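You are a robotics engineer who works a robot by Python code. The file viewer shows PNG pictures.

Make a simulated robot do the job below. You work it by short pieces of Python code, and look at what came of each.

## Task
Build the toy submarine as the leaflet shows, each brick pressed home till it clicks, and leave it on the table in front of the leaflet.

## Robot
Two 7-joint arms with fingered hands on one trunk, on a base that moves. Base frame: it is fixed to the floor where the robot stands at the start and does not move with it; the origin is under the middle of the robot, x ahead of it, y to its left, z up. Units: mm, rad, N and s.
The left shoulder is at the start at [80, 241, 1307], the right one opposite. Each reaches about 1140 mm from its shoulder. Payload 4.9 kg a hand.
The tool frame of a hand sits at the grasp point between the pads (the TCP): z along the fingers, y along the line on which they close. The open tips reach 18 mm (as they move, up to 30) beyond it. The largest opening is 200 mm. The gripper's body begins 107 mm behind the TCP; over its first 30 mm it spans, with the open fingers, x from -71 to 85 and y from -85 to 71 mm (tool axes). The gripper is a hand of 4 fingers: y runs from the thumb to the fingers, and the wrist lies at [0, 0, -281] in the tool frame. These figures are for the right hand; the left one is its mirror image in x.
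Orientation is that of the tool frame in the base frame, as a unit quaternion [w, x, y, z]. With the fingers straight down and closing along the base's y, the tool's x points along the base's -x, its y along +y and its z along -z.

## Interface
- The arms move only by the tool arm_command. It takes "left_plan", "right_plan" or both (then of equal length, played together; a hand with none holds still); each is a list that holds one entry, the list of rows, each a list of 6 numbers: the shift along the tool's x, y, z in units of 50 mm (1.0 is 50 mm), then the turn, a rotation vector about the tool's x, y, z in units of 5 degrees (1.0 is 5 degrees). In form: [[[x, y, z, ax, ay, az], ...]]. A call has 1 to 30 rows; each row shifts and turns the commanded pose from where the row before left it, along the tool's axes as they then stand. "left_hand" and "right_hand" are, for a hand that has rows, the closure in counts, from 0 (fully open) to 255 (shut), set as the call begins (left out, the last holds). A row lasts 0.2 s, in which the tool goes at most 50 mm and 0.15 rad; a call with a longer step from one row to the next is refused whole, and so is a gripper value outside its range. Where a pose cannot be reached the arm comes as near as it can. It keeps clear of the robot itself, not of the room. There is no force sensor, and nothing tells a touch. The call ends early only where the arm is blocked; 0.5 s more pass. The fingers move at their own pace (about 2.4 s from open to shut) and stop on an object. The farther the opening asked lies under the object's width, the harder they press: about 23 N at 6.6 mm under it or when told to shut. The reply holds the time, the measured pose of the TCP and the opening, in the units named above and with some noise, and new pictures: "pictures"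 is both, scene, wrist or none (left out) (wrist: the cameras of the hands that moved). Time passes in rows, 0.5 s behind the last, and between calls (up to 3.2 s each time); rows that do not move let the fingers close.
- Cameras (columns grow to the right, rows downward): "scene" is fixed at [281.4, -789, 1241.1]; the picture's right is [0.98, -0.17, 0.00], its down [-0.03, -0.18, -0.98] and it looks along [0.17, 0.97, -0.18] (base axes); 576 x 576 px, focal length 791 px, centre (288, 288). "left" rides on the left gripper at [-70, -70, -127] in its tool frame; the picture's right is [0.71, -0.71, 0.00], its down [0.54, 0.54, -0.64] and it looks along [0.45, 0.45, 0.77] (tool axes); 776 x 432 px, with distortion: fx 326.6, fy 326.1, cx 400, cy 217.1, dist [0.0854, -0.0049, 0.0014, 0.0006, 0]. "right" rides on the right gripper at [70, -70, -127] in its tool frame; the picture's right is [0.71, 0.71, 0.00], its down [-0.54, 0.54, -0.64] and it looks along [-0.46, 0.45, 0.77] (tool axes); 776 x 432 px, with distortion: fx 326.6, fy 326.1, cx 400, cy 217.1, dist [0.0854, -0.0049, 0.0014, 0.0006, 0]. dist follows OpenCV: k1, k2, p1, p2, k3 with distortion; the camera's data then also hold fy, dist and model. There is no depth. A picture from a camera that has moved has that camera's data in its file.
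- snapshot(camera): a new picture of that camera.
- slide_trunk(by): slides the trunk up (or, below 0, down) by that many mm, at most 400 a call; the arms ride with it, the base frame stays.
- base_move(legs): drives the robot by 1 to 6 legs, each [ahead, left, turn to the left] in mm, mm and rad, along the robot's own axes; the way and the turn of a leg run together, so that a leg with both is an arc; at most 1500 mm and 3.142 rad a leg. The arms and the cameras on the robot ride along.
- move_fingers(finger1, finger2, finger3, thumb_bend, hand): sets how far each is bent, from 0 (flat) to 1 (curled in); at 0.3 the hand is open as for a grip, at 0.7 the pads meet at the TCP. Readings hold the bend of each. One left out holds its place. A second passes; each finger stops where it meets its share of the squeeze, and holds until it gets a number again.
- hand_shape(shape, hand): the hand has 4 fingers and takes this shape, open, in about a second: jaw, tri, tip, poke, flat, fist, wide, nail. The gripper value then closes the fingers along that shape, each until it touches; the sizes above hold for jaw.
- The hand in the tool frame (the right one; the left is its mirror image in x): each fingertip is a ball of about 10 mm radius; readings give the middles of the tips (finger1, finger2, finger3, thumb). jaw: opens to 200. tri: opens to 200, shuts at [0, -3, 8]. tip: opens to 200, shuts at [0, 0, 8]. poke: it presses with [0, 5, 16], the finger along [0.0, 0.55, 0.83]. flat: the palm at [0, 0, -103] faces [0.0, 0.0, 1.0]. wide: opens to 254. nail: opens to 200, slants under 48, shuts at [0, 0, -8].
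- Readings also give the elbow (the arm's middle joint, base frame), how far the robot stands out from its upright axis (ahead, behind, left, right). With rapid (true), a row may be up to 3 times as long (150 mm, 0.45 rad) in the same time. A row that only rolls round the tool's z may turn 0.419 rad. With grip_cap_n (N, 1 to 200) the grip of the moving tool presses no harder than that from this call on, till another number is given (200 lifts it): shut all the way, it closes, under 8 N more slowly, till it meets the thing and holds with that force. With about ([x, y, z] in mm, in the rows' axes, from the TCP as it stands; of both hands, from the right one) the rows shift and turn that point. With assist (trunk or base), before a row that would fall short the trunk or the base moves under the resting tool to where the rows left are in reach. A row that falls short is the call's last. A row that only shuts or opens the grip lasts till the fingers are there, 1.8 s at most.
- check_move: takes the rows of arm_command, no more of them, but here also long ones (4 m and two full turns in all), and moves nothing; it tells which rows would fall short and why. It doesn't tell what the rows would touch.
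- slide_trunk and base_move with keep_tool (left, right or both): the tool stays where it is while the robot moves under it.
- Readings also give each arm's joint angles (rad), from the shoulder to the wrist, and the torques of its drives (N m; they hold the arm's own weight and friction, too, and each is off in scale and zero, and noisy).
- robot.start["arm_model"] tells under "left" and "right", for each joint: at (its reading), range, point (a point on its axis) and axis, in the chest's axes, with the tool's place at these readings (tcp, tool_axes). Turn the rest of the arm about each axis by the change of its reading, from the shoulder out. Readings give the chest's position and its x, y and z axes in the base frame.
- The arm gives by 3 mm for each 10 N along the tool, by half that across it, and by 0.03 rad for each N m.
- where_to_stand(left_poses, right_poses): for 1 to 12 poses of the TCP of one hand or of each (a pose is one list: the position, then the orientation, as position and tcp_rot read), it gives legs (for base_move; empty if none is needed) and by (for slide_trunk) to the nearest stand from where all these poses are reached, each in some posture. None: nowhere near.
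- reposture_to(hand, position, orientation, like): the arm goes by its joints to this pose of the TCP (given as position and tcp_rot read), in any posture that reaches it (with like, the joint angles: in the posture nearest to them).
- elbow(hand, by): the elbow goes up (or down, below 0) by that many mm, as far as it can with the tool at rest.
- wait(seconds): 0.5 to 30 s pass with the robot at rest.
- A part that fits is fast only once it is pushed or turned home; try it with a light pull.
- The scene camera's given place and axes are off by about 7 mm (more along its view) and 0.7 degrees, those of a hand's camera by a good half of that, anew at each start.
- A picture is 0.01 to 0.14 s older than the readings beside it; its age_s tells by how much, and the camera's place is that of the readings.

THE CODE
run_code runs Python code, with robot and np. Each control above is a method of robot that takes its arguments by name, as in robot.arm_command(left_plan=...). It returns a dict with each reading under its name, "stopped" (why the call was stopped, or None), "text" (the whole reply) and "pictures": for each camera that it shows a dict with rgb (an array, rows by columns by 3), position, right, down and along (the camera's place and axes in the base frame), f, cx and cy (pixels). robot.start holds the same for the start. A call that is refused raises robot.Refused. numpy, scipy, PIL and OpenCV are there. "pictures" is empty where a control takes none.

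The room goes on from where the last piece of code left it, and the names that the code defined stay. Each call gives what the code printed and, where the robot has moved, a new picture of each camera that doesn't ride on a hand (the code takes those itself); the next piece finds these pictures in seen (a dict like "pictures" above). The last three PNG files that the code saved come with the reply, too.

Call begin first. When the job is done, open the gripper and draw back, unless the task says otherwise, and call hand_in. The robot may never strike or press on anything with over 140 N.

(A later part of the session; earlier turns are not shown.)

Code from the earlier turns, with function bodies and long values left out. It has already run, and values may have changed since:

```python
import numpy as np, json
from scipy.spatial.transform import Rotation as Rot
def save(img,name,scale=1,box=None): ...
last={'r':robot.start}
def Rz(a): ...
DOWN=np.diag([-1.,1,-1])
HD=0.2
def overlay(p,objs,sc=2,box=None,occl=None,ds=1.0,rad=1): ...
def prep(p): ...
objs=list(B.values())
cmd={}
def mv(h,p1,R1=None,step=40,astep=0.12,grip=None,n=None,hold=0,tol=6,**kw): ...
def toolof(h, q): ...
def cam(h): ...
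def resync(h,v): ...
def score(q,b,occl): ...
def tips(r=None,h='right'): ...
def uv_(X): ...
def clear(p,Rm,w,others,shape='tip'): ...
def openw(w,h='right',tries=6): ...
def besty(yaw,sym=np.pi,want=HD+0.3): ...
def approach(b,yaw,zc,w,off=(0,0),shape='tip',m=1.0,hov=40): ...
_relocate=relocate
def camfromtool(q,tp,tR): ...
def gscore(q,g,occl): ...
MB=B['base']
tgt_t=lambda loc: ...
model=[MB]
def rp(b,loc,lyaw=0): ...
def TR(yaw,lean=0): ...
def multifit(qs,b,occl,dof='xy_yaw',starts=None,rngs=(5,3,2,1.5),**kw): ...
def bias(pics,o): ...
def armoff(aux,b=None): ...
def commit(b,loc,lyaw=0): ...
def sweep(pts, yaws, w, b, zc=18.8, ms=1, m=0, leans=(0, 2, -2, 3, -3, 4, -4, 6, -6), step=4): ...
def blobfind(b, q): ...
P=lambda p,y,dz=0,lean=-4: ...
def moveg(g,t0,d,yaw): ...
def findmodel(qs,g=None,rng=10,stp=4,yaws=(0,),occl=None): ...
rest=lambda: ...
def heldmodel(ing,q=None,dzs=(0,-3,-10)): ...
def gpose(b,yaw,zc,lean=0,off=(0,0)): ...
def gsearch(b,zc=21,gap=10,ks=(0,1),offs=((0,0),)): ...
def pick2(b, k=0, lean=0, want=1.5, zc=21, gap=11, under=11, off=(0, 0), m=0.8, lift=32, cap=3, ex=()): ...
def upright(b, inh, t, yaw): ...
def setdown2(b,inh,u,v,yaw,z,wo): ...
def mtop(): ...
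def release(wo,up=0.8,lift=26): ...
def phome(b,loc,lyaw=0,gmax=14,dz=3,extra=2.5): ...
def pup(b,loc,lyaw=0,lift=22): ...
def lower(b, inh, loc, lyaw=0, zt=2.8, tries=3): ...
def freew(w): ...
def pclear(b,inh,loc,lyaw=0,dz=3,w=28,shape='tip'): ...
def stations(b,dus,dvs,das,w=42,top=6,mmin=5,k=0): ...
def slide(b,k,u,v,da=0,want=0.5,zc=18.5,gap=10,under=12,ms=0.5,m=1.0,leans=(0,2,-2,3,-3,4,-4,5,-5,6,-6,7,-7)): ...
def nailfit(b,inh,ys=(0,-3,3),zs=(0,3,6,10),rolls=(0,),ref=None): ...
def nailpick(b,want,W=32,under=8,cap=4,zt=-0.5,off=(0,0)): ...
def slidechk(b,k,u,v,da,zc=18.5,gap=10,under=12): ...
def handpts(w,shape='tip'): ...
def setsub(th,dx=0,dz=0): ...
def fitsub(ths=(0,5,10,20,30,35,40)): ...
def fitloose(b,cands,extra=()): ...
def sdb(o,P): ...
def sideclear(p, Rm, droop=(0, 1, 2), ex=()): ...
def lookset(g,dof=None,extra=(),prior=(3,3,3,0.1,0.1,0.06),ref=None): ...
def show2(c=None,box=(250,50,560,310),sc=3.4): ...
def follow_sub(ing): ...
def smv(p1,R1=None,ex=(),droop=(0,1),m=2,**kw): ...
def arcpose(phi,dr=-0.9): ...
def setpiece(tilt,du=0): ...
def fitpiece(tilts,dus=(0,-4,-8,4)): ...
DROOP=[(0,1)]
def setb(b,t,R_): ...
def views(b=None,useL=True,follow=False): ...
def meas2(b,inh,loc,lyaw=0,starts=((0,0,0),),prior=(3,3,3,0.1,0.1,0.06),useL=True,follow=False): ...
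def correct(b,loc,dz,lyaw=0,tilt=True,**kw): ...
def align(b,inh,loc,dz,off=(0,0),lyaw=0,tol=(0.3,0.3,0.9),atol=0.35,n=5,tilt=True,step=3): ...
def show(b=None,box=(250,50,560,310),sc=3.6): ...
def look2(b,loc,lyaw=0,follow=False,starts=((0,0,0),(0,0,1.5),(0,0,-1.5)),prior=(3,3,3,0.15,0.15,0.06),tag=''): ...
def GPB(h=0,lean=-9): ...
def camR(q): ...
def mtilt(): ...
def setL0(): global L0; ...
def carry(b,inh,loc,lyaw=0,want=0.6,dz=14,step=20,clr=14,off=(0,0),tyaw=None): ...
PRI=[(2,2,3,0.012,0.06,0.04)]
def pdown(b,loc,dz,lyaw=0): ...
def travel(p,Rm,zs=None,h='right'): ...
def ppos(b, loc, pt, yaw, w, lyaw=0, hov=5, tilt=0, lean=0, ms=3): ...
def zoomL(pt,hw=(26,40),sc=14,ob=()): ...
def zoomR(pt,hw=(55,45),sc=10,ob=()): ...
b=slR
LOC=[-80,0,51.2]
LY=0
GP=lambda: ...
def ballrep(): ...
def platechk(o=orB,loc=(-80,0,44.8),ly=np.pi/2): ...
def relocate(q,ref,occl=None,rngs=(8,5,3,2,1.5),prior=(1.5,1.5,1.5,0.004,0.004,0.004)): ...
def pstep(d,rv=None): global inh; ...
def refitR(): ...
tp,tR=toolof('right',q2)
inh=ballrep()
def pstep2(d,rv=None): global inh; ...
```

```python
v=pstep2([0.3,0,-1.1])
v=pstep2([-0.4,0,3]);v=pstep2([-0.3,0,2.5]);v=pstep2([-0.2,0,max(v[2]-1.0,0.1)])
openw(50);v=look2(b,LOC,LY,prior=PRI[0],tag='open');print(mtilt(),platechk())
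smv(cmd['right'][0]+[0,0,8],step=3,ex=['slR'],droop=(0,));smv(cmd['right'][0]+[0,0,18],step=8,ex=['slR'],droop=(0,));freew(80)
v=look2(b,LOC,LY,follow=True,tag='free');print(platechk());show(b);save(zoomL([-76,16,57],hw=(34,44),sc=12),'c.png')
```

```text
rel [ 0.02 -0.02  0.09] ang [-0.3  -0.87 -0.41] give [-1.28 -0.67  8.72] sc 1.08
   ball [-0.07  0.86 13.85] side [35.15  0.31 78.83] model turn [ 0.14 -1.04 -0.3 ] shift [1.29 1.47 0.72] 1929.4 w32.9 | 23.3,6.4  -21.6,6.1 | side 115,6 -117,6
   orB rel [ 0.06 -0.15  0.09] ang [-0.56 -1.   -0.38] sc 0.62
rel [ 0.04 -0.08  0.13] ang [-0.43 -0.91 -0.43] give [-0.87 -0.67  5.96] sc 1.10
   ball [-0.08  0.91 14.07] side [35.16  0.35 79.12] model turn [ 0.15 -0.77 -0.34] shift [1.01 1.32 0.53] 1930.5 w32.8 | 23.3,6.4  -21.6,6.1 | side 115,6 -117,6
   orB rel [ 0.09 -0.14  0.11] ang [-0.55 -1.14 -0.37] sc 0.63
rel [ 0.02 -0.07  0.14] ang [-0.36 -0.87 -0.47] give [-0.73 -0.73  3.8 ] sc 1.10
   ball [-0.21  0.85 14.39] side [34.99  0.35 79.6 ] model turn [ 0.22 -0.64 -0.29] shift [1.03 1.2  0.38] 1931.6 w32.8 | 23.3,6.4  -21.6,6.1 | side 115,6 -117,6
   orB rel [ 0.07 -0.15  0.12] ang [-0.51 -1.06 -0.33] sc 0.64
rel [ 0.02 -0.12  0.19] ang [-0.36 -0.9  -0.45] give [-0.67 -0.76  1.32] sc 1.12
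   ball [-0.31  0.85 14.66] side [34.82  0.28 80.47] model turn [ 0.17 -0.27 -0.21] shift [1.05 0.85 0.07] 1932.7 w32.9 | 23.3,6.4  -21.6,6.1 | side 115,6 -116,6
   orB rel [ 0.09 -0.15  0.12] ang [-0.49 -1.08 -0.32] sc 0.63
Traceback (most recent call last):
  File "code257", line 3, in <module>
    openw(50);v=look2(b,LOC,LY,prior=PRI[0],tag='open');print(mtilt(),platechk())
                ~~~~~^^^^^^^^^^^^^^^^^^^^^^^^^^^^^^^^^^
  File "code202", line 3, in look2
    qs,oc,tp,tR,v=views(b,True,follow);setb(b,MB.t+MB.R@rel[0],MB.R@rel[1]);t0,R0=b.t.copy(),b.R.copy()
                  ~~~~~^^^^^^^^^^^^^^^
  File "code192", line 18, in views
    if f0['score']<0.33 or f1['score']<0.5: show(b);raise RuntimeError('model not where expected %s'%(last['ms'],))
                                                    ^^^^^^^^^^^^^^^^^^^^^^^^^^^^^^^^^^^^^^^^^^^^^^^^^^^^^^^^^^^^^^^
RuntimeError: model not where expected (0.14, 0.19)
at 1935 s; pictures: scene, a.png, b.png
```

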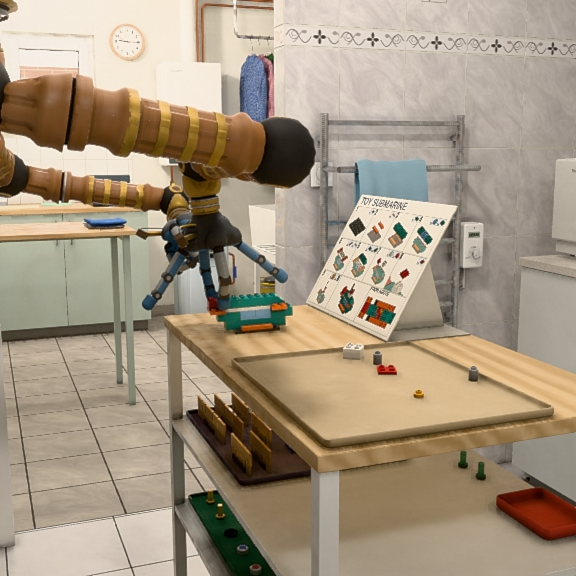

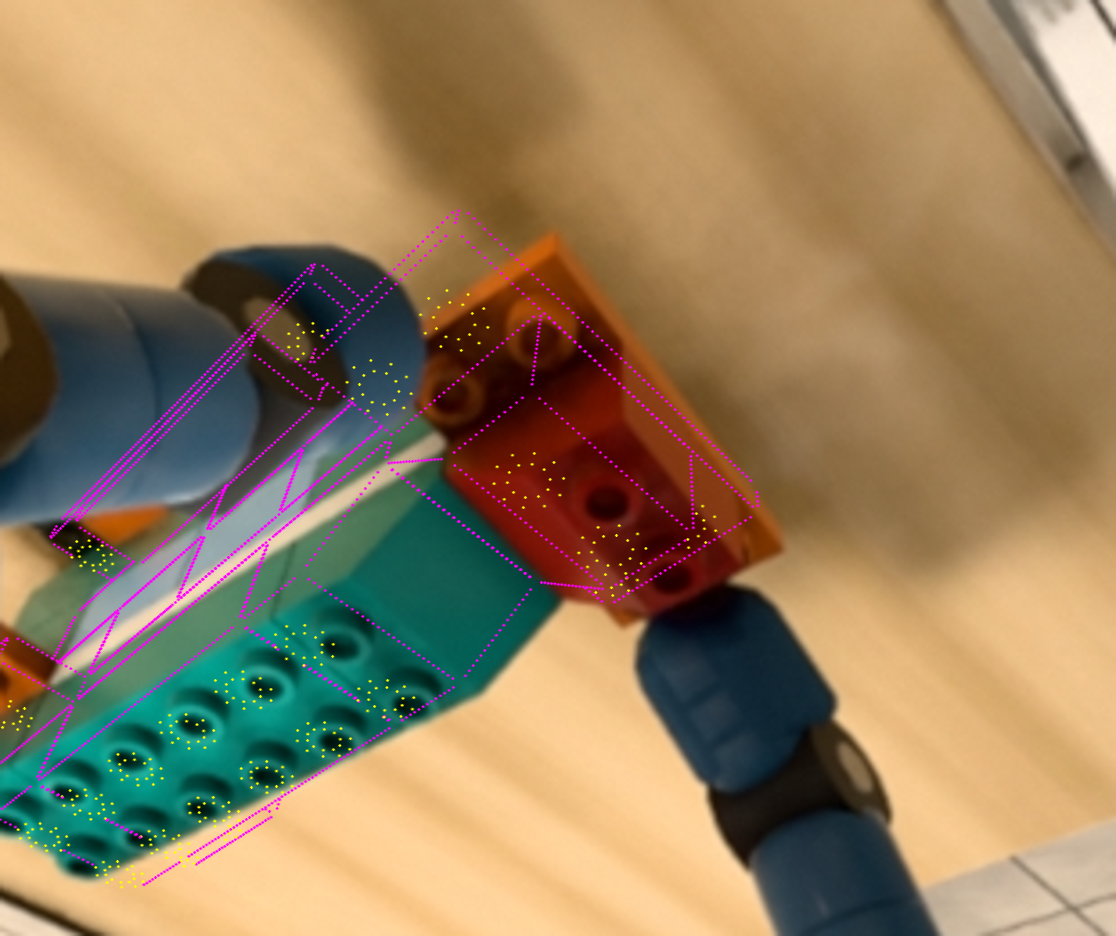

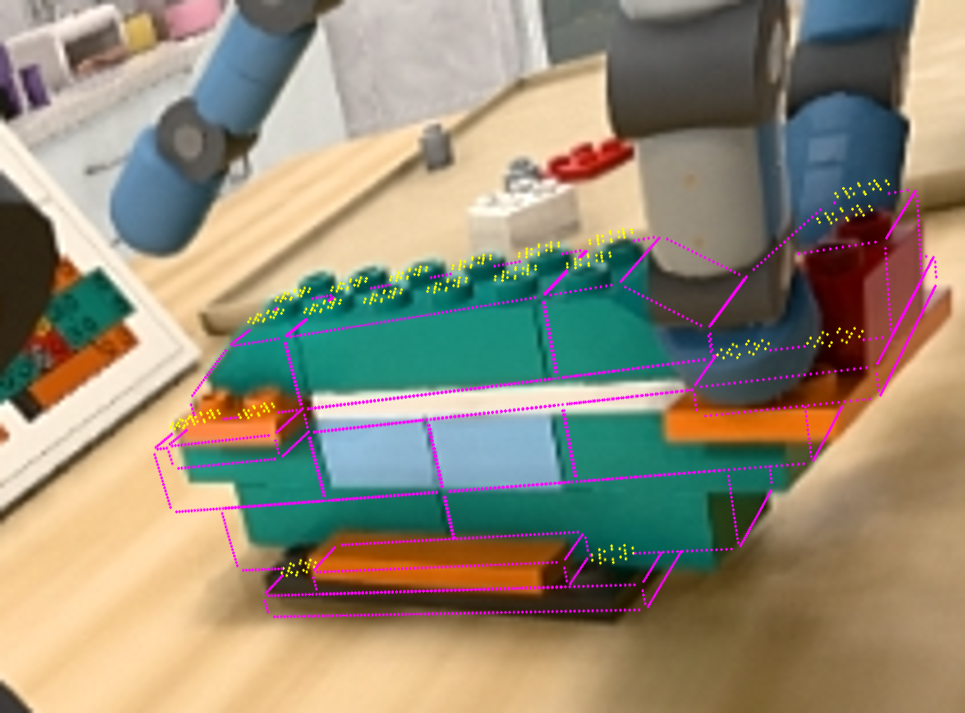

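```python
print(tips())
mv('right',cmd['right'][0]+[0,0,6],step=1.5);mv('right',cmd['right'][0]+[0,0,22],step=6);freew(80)
setb(b,tgt_t(LOC),MB.R@Rz(LY));commit(b,LOC,LY)
q=cam('right');L=cam('left');L['caps']=np.vstack([L['caps'],q['caps']])
s=findmodel([q],model,rng=6,stp=4,yaws=(-14,-10,-6));print(s,uv_(MB.t),np.degrees(MB.yaw-HD))
last['good_right']=None;last['good_left']=None
v=look2(b,LOC,LY,follow=True,tag='free');print(platechk());commit(b,LOC,LY);show(b);save(zoomL([-76,16,57],hw=(34,44),sc=12),'c.png')
```

```text
1934.9 w50.5 | 36.2,8.5  -34.7,8.1 | side 143,-10 -146,-13
(np.float64(0.576008042523222), array([-1.21, -4.18,  0.  ])) [148.04 685.39] -6.884153043049687
follow 0.61 [0.05 0.01 0.  ]
free tcp 100.4 give [ 1.64  0.06 -0.3 ] rel [0.19 0.11 0.04] ang [-0.04 -1.13 -0.31] sc 0.52 (0.61, 0.71) 1941.8 w79.2 | 50.8,8.3  -49.9,8.7 
   orB rel [ 0.02 -0.1   0.01] ang [-0.27 -0.39 -0.28] sc 0.67
at 1942 s; pictures: scene, a.png, b.png, c.png
```

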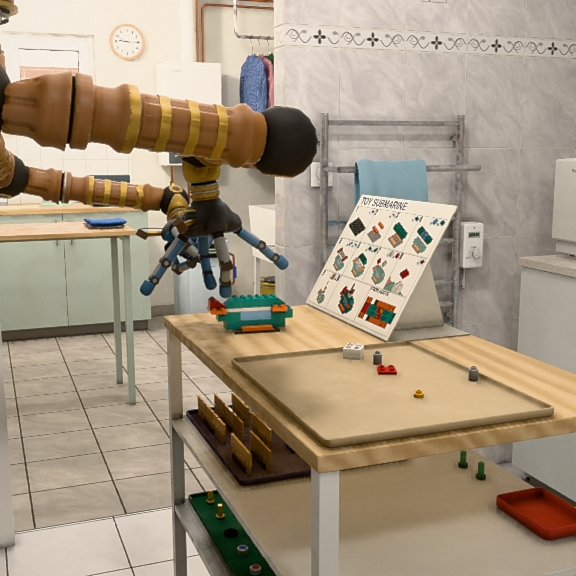

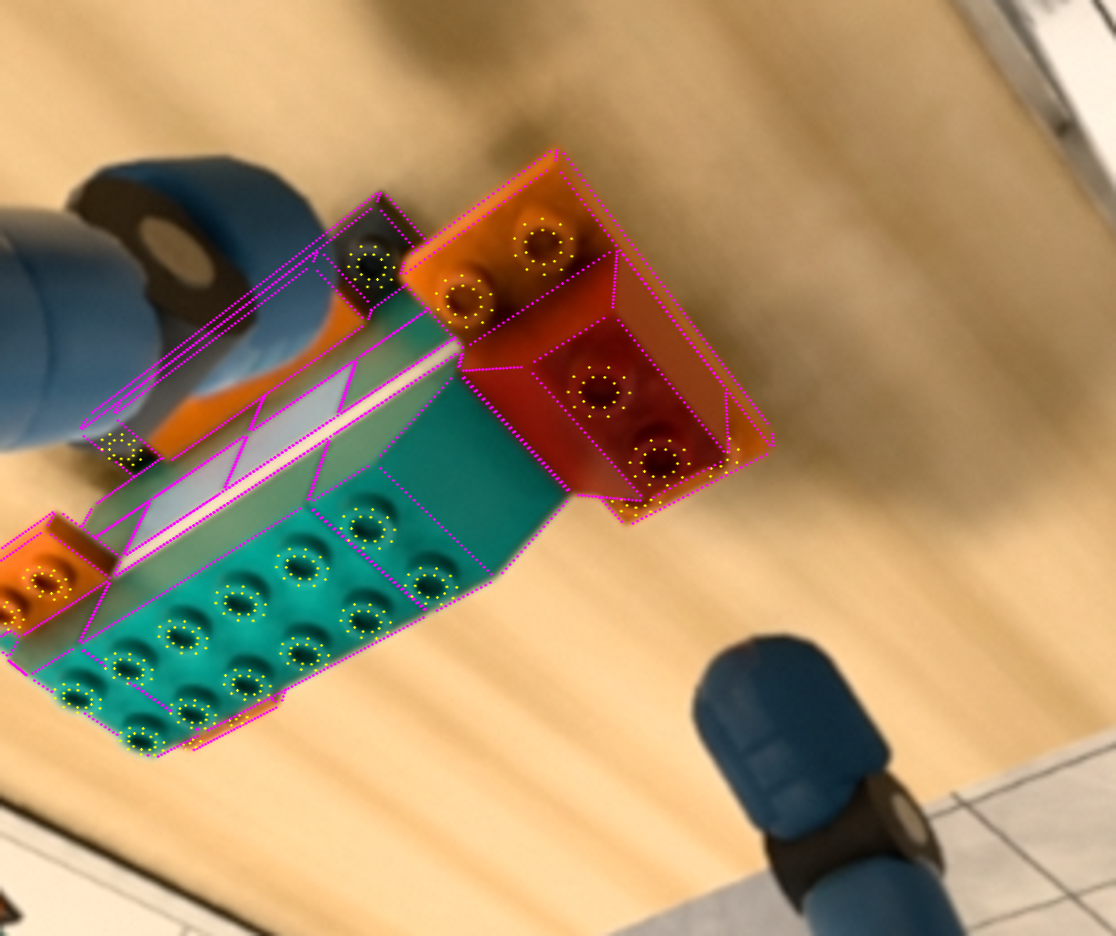

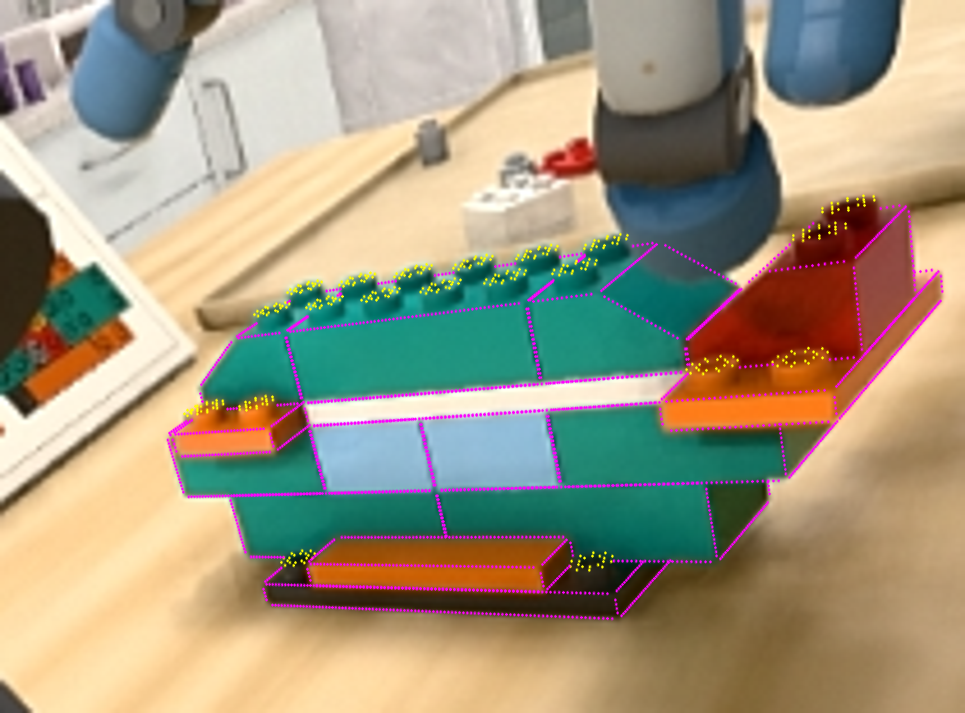

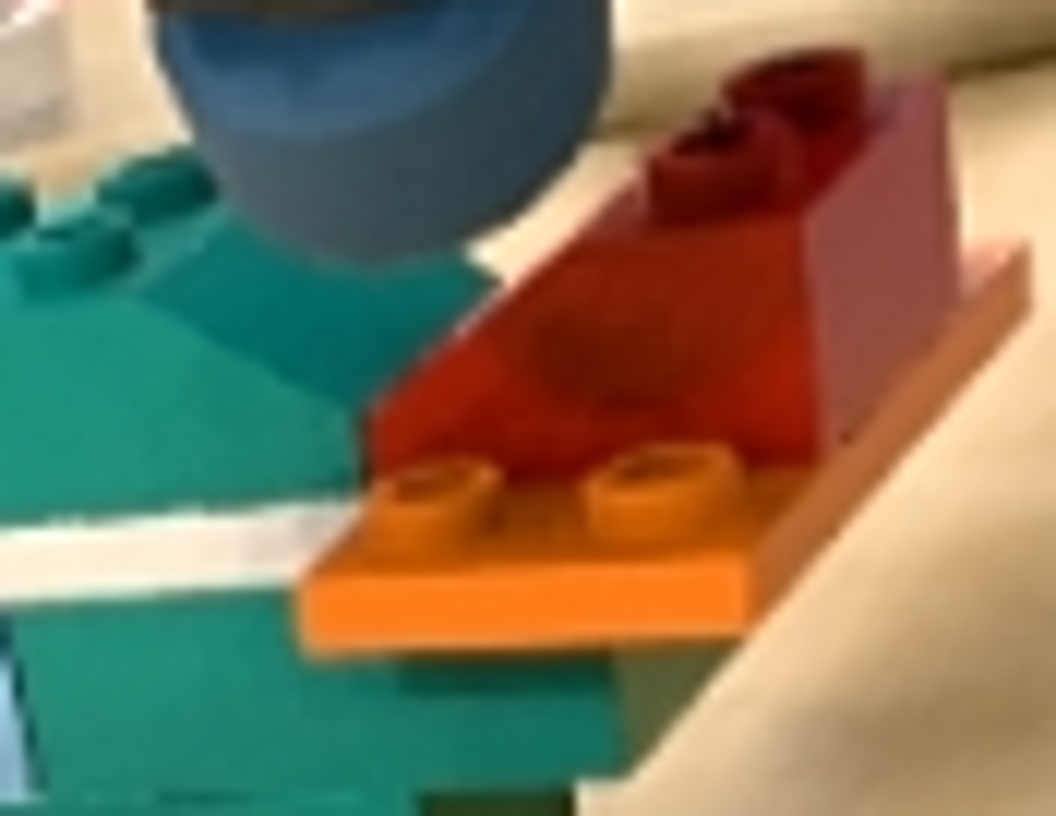

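```python
b=w2;LOC=[0,0,70.4];LY=0
gsearch(b)
print([ (k,besty(b.yaw+k*np.pi/2,want=0.4)) for k in (0,1)])
```

```text
w2 k 0 off (0, 0) yaw 2.69 [(6.3, 'rim'), (19.0, 'rim')] best lean (0, [(6.3, 'rim'), (19.0, 'rim')])
w2 k 1 off (0, 0) yaw 4.26 [(12.2, 'rim'), (43.1, 'rim')] best lean (6, [(12.8, 'rim'), (46.3, 'rim')])
[(0, np.float64(-0.4524741222721653)), (1, np.float64(1.1183222045227312))]
at 1942 s; pictures: none, as the robot has not moved
```

```python
mv('right',cmd['right'][0]+[0,0,22],step=10)
q,inh=pick2(b,1,0,want=1.1,zc=21.5)
print(pclear(b,inh,LOC,LY))
save(overlay(q,[b],sc=3,box=(250,50,560,310)),'c.png')
carry(b,inh,LOC,LY,want=0.1)
inh,v=meas2(b,inh,LOC,LY,follow=True);resync('right',v)
inh=align(b,inh,LOC,5.4,lyaw=LY,tol=(0.4,0.4,0.9),atol=0.5,n=4);show(b)
```

```text
approach w2 d [-0.16 -0.05  0.  ] rot [ 0.    0.   -0.26] n 175 med 0.29 sc 0.60 sd [0.09 0.1  0.   0.   0.   0.42] arm [-1.53 -0.01 -0.05 -0.03  0.02 -0.03]
clear [(11.9, 'rim'), (42.1, 'rim')] [ 0.46  0.22 -2.05  0.4  -0.23 -0.15]
closed 1953.6 w28.7 | 25.3,8.7  -23.0,8.4 | side 136,-5 -134,-3 
       1954.6 w28.7 | 25.3,8.7  -23.0,8.4 | side 132,-3 -132,-1
held [ 1.5   0.02 21.52] [ 0.31  0.61 -0.  ] score 0.75 1956.8 w28.7 | 25.3,8.7  -23.0,8.4 | side 132,-3 -132,-1
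[(1.1, 't4C'), (94.7, 'orA')]
tool yaw 1.10 -> 0.07 final side [[(46.3, 'slR'), (58.2, 'orB')], [(28.7, 'slR'), (40.6, 'orB')], [(10.6, 'slR'), (24.0, 'orB')]]
follow 0.51 [-0.61 -0.43  0.  ]
rel [ 2.92 -1.2  16.16] ang [-0.11 -1.11 -0.63] | inh [ 1.6  -0.51 20.88] arm [ 2.33 -1.06  1.53] sc 0.68 (0.53, 0.72) w28.8
rel [-0.43  0.43  5.29] ang [-0.08  0.22 -0.19] | inh [ 1.53 -0.48 20.84] arm [-0.43  0.41 -0.16] sc 0.66 (0.49, 0.72) w28.8
rel [-0.27  0.18  5.29] ang [-0.16  0.26 -0.2 ] | inh [ 1.53 -0.48 20.87] arm [-0.27  0.17 -0.08] sc 0.67 (0.5, 0.72) w28.8
at 1966 s; pictures: scene, c.png, a.png, b.png
```

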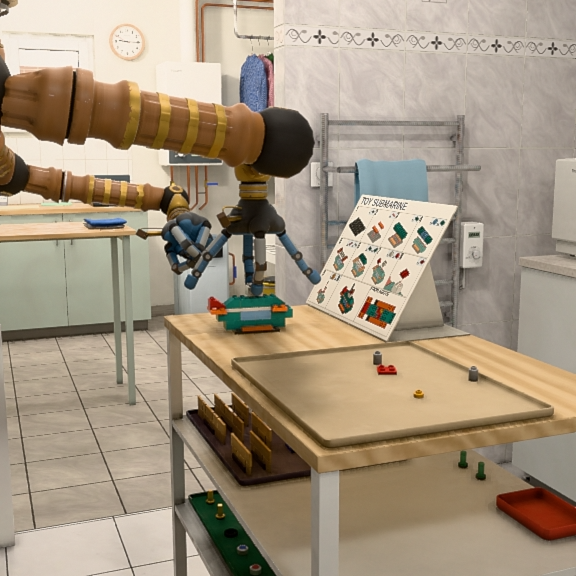

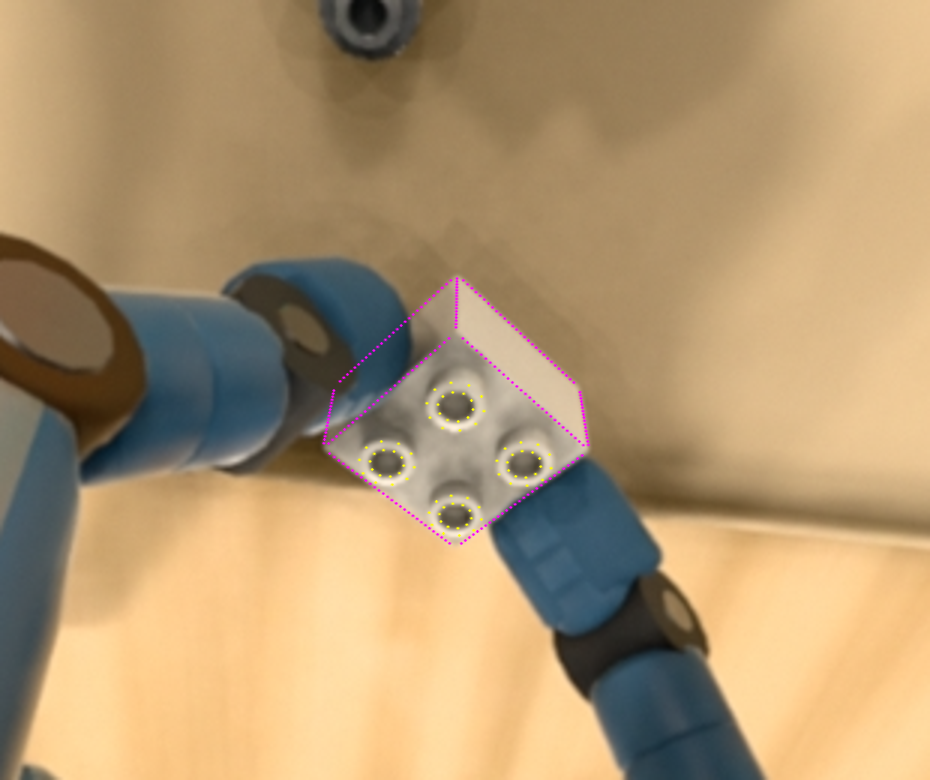

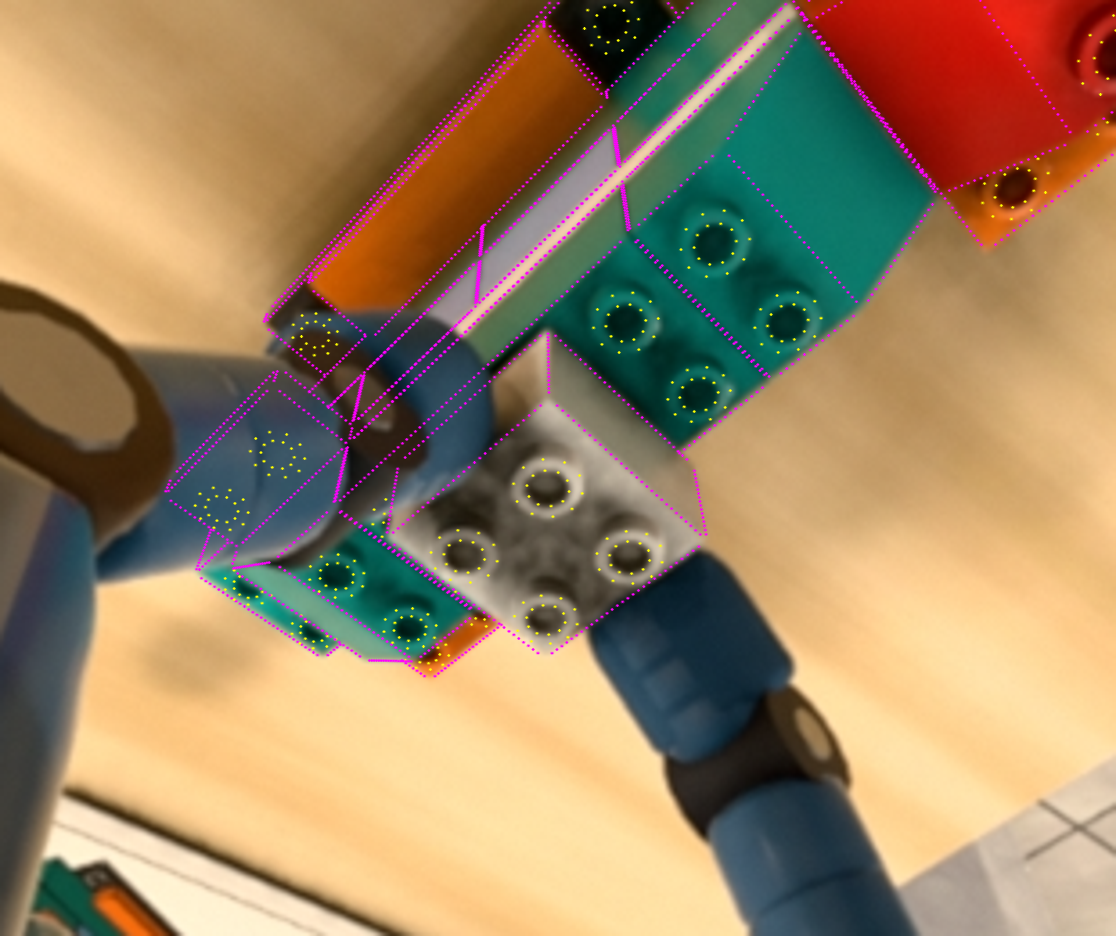

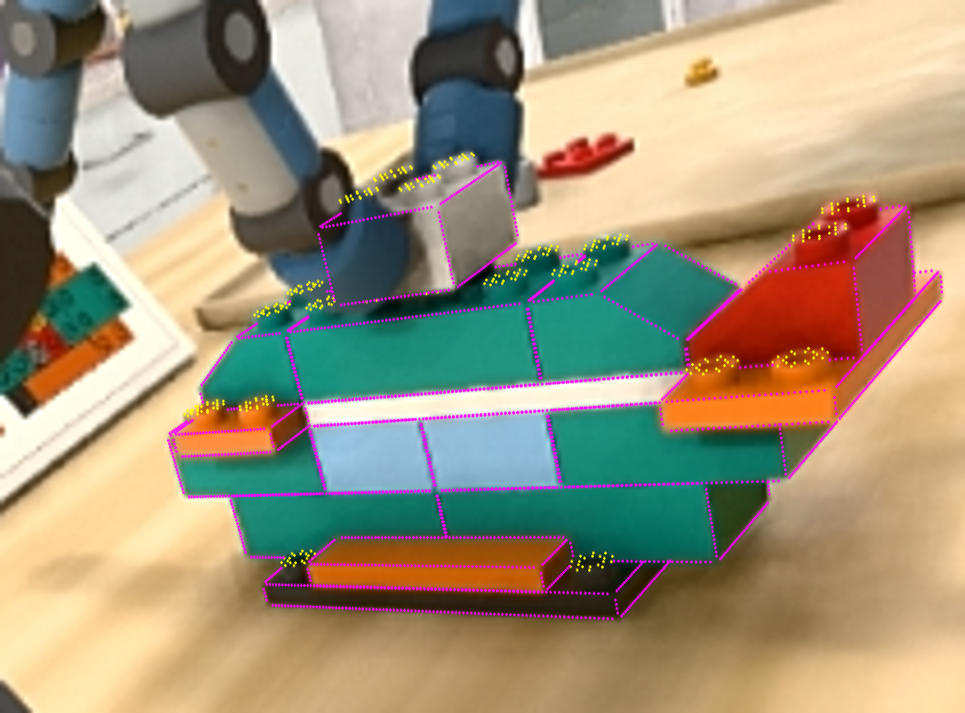

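```python
inh,ok=lower(b,inh,LOC,LY);print(ok)
if ok:
    release(44);look2(b,LOC,LY,prior=PRI[0],tag='rel')
    ppos(b,LOC,[0,0,70.4+3.5+19.2+3.5],0.45,0,lyaw=LY)
    print(phome(b,LOC,LY,gmax=10,dz=2.5))
show(b)
```

```text
rel [ 0.34 -0.05  3.47] ang [ 0.09  0.39 -0.16] | inh [ 1.59 -0.26 20.58] arm [ 0.42 -0.22  0.37] sc 0.68 (0.49, 0.72) w28.8
True
rel tcp 121.0 give [ 0.07 -0.42  0.12] rel [0.42 0.16 3.44] ang [0.26 0.28 0.04] sc 0.67 (0.52, 0.72) 1971.9 w43.1 | 30.6,7.6  -31.4,7.5 
side [[(62.4, 'slR'), (70.9, 'orB')], [(45.6, 'slR'), (54.2, 'orB')], [(30.3, 'slR'), (40.2, 'orB')]]
follow 0.52 [0.21 1.14 0.  ]
over tcp 123.0 give [0.24 0.79 0.07] rel [ 0.52 -0.01  3.39] ang [0.23 0.12 0.11] sc 0.65 (0.57, 0.71) 1978.0 w0.2 | 8.1,7.8  -6.3,7.7 
near tcp 119.2 give [ 0.16 -0.38  0.32] rel [ 0.72 -0.07  3.56] ang [0.1  0.38 0.14] sc 0.64 (0.59, 0.71) 1978.9 w0.2 | 8.1,7.8  -6.3,7.7 
press tcp 114.7 give [-0.15  0.46  2.34] rel [ 0.61 -0.07  3.32] ang [ 0.08 -0.04  0.11] sc 0.61 (0.59, 0.71) 1980.9 w0.2 | 8.1,7.8  -6.3,7.7 
press tcp 114.1 give [-0.35  0.64  4.16] rel [ 0.74 -0.05  2.95] ang [ 0.03 -0.79  0.12] sc 0.64 (0.58, 0.71) 1981.8 w0.2 | 8.6,7.7  -6.3,7.7 
press tcp 113.0 give [-0.25  1.03  5.64] rel [0.73 0.05 1.97] ang [-0.63 -0.93  0.03] sc 0.62 (0.59, 0.7) 1982.7 w0.2 | 8.6,7.7  -6.3,7.7 
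press tcp 111.2 give [0.02 1.2  6.32] rel [ 0.63 -0.04  0.19] ang [-0.69  0.05  0.13] sc 0.60 (0.59, 0.71) 1983.6 w0.2 | 8.6,7.7  -6.3,7.7 
press tcp 110.9 give [-0.02  1.13  8.47] rel [ 0.51 -0.11 -0.02] ang [-0.27  0.25  0.19] sc 0.57 (0.59, 0.71) 1984.5 w0.2 | 6.8,8.4  -6.3,7.7 
True
at 1984 s; pictures: scene, a.png, b.png
```

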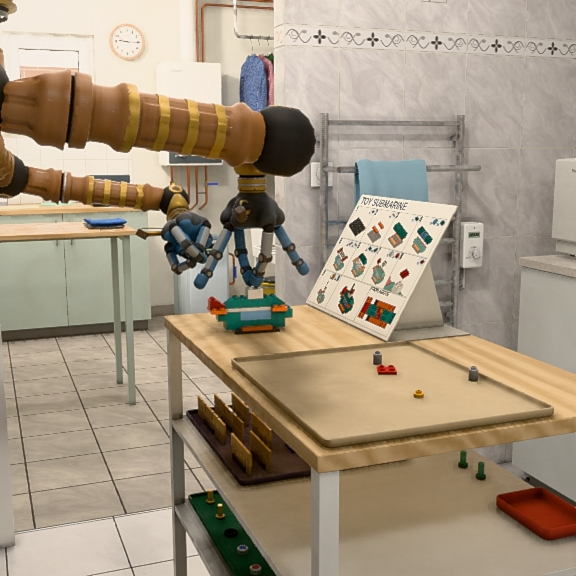

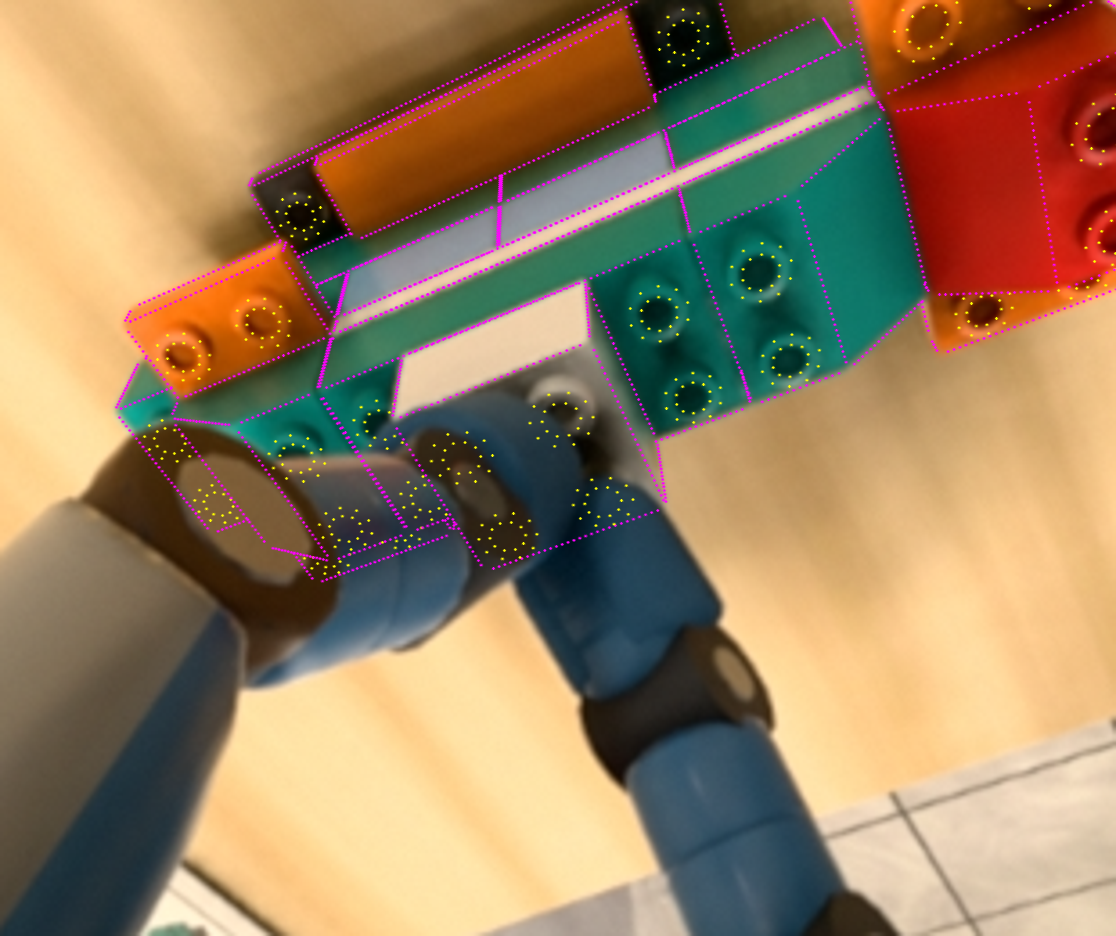

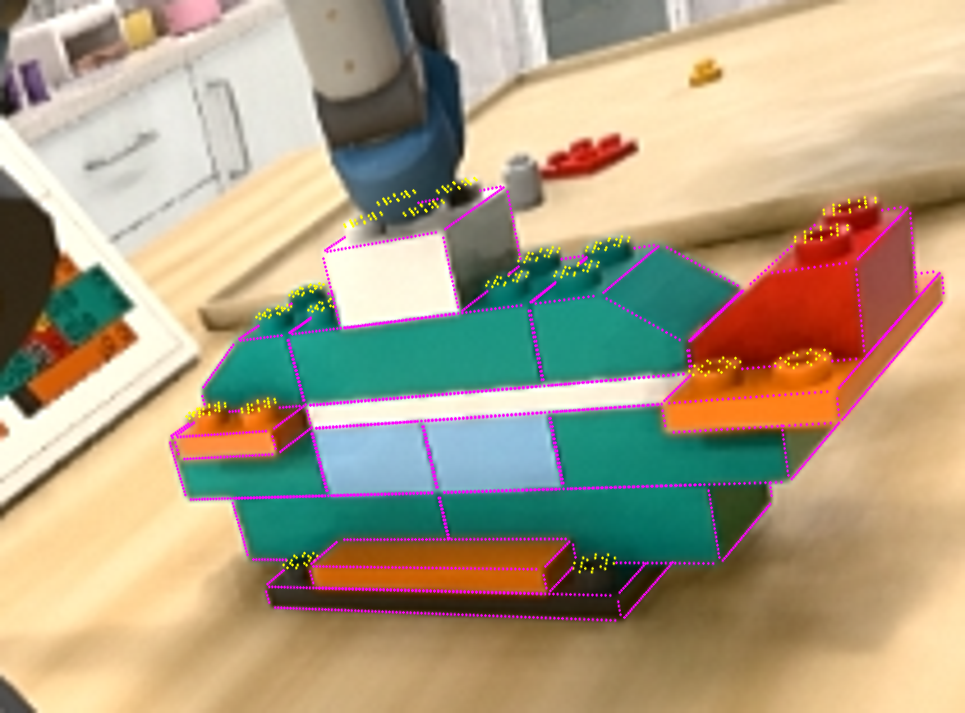

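```python
pup(b,LOC,LY);commit(b,LOC,LY)
b=red;oth=[o for o in objs if o is not b]
for k in (0,1): print(k,besty(b.yaw+k*np.pi/2,want=0.5),clear(b.t+[0,0,-0.5],Rz(b.yaw+k*np.pi/2)@DOWN,42,oth,'nail'))
for o in (gA,gB,yel):
    for yw in np.arange(-1.2,1.9,0.4):
        print(o.name,'%.1f'%yw,clear(*gpose(o,yw,20),28,[x for x in objs if x is not o]),clear(o.t+[0,0,-0.5],TR(yw),26,[x for x in objs if x is not o],'nail'))
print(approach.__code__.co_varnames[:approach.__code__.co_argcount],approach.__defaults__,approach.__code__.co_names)
```

```text
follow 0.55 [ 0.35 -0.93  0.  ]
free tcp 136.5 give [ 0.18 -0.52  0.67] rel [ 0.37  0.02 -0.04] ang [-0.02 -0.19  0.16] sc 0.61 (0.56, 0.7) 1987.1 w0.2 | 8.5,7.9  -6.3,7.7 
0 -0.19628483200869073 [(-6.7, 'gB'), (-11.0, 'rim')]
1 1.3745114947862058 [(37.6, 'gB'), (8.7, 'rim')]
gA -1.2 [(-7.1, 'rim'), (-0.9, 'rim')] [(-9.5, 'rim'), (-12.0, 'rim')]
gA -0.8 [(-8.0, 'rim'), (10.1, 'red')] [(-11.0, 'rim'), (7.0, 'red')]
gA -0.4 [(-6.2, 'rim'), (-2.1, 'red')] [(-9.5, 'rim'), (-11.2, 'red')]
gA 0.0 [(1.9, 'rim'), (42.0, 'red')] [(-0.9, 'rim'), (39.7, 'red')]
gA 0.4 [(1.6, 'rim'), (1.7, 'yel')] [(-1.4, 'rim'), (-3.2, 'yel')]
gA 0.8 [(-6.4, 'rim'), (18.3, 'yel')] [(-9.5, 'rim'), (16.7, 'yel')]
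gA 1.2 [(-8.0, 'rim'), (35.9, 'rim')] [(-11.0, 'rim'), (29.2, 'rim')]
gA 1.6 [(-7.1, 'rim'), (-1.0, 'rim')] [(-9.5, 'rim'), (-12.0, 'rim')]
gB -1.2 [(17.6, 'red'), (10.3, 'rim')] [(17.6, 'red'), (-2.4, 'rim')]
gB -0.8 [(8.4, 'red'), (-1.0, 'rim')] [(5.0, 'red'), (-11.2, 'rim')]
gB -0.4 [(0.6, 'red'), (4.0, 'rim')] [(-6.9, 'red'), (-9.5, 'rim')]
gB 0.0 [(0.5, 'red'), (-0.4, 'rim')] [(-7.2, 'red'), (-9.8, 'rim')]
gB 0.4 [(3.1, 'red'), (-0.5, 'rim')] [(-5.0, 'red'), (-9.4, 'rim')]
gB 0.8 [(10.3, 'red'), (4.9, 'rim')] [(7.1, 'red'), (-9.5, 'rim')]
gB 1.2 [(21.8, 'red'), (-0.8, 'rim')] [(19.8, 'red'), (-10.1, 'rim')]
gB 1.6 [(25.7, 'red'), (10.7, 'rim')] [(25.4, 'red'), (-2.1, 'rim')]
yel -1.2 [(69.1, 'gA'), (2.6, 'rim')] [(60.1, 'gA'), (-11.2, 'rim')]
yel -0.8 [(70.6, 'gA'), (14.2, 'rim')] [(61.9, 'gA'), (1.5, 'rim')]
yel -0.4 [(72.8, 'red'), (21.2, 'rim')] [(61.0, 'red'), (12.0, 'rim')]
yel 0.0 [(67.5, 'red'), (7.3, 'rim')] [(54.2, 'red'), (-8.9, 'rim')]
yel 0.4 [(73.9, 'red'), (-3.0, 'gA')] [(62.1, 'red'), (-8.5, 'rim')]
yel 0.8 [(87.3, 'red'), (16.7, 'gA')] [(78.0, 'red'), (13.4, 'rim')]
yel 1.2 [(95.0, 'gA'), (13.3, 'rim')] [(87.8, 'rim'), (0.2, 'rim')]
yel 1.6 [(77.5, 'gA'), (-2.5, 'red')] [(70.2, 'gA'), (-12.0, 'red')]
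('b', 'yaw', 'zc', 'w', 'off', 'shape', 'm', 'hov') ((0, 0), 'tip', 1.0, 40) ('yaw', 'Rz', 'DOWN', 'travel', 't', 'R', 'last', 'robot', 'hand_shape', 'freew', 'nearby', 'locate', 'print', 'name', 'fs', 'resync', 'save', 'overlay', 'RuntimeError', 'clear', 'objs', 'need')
at 1987 s; pictures: scene, a.png, b.png
```

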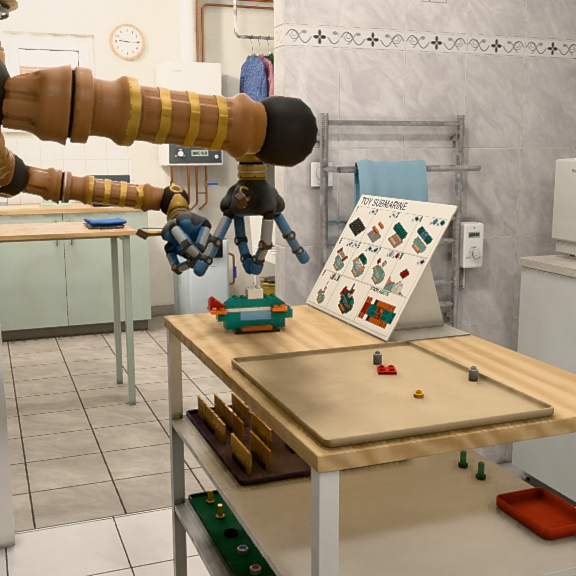

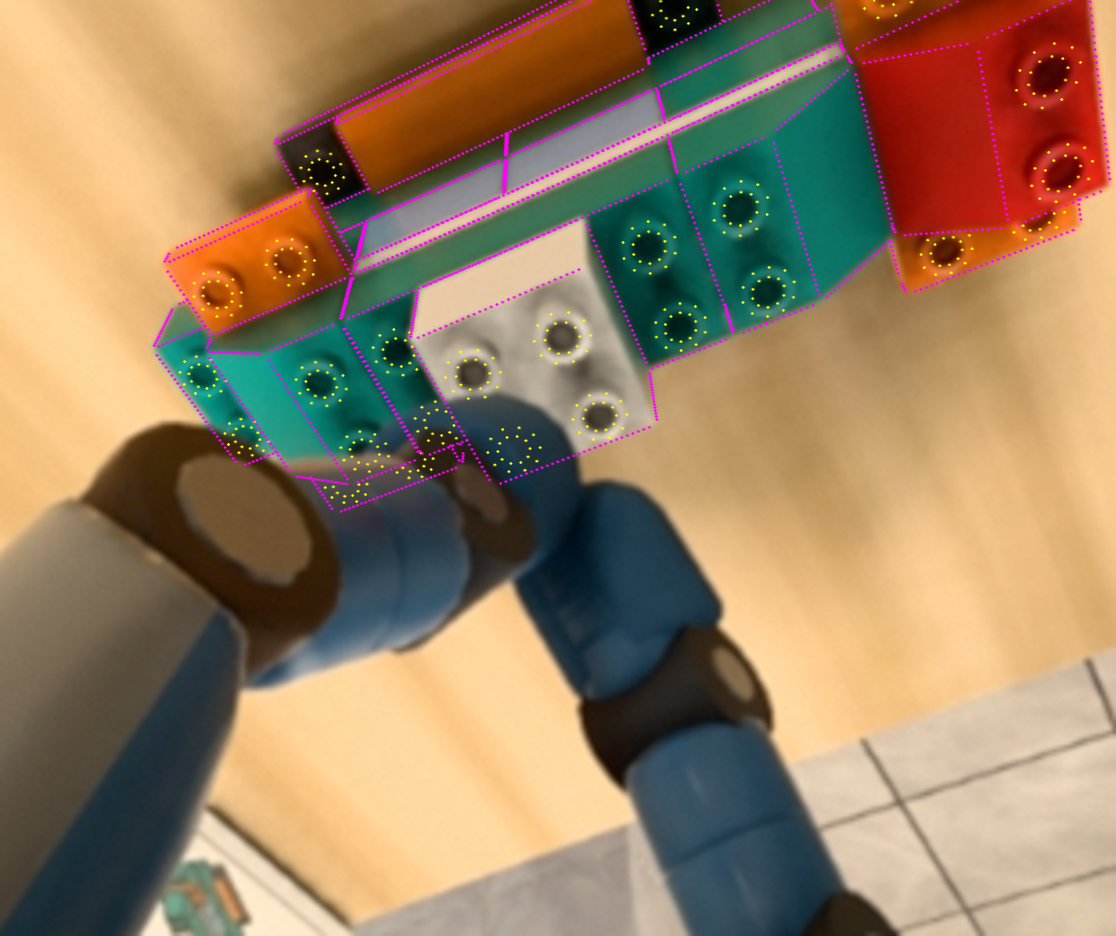

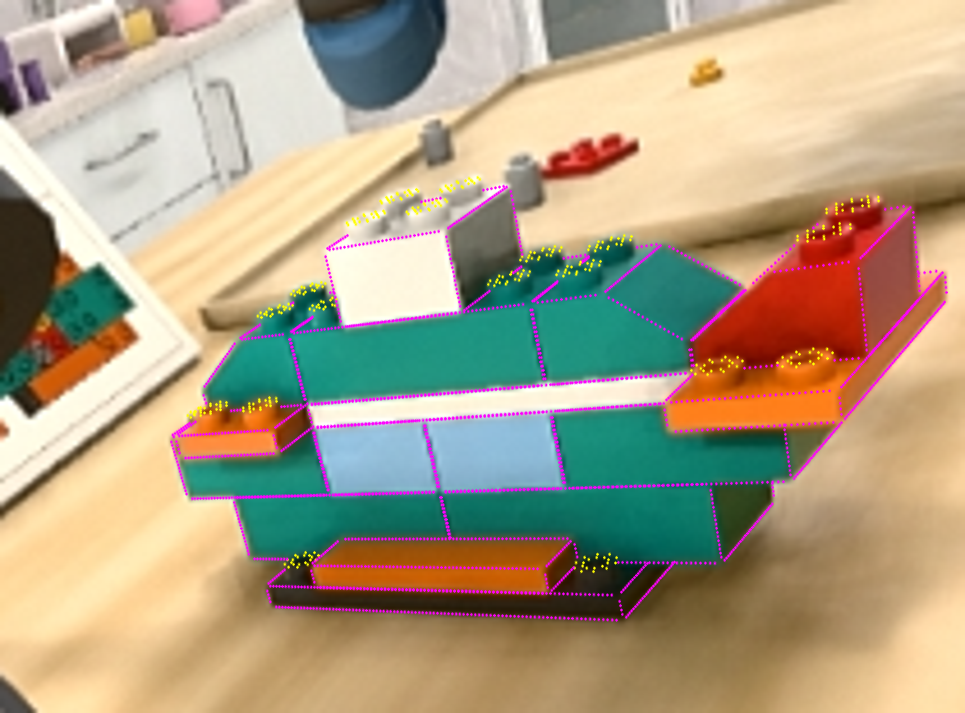

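```python
b=red;LOC=[0.3,0,89.6];LY=0
w2.t=tgt_t([0.3,0,70.4])
b.R=b.R@Rz(np.pi/2)
q,inh=nailpick(b,1.37)
```

```text
approach red d [ 0.15 -0.31  0.  ] rot [0.   0.   0.17] n 139 med 0.25 sc 0.48 sd [0.1  0.12 0.   0.   0.   0.56] arm [-1.14 -0.45  1.13  0.22 -0.4  -0.08]
clear [(37.7, 'gB'), (9.0, 'rim')]
down [-0.15 -0.3   0.76  0.01 -0.01  0.  ] [-0.24 -0.12  0.26] [ 0.    0.01 -0.1 ] 2001.3 w41.0 | 30.6,-7.7  -30.2,-8.2 | side 145,-13 -141,-9
2002.2 w29.7 | 24.5,-9.2  -23.4,-9.0 | side 143,-11 -140,-8
2003.2 w27.7 | 23.3,-8.7  -21.4,-8.7 | side 135,-6 -137,-6
sc 0.60 [ 0.23 -0.16  2.37] [-0.05 -0.41  0.24] over floor 7.9 2004.3 w27.4 | 23.3,-8.7  -21.4,-8.7 | side 126,1 -130,-0
sc 0.65 [ 0.3  -0.48  2.7 ] [-1.03 -0.41  0.47] over floor 42.7 2006.0 w26.4 | 22.1,-8.8  -21.4,-8.7 | side 126,1 -130,-0
at 2006 s; pictures: scene, a.png
```

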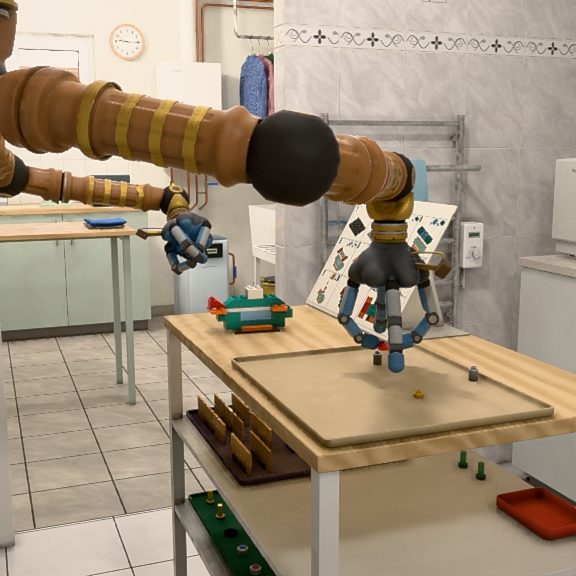

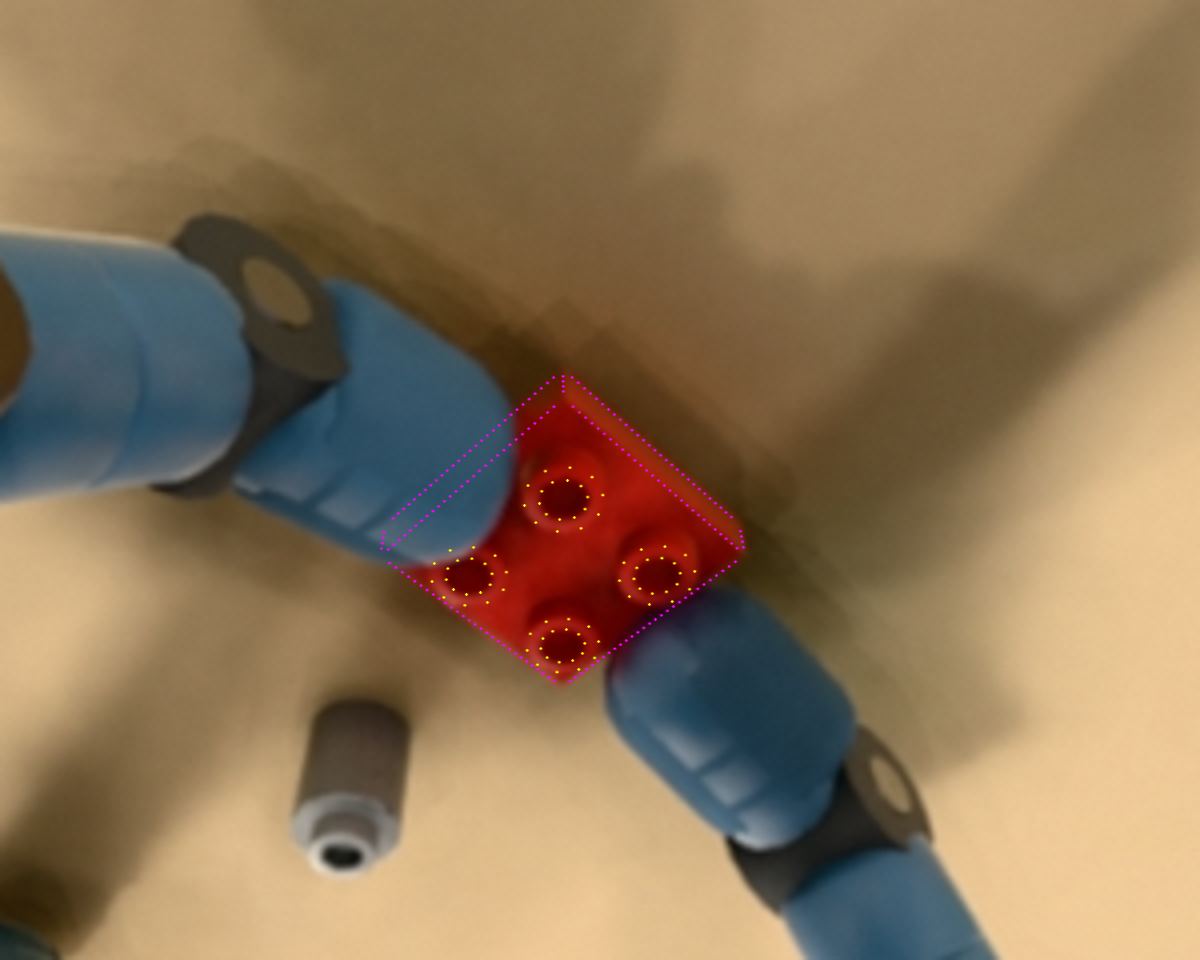

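```python
DROOP[0]=(0,1,2)
carry(b,inh,LOC,LY,want=0.1,step=16)
inh,v=meas2(b,inh,LOC,LY,follow=True);resync('right',v)
inh=align(b,inh,LOC,5.4,lyaw=LY,tol=(0.4,0.4,0.9),atol=0.5,n=4);show(b)
```

```text
tool yaw 1.38 -> 0.08 final side [[(48.2, 'slR'), (60.5, 'orB')], [(30.5, 'slR'), (42.9, 'orB')], [(12.4, 'slR'), (26.4, 'orB')]]
follow 0.49 [0.27 0.91 0.  ]
rel [ 0.92 -0.51 13.59] ang [0.19 0.3  0.23] | inh [ 0.78 -1.33  1.7 ] arm [ 1.63  1.38 -1.39] sc 0.53 (0.53, 0.71) w26.2
rel [-0.7   0.22  6.17] ang [-0.28 -0.18 -0.62] | inh [ 0.85 -1.43  1.54] arm [-0.64  0.27  0.6 ] sc 0.50 (0.54, 0.72) w26.2
rel [ 0.11 -0.39  5.17] ang [-0.64 -0.24  0.16] | inh [ 0.89 -1.51  1.43] arm [ 0.17 -0.29 -0.33] sc 0.49 (0.53, 0.72) w26.2
at 2018 s; pictures: scene, a.png, b.png
```

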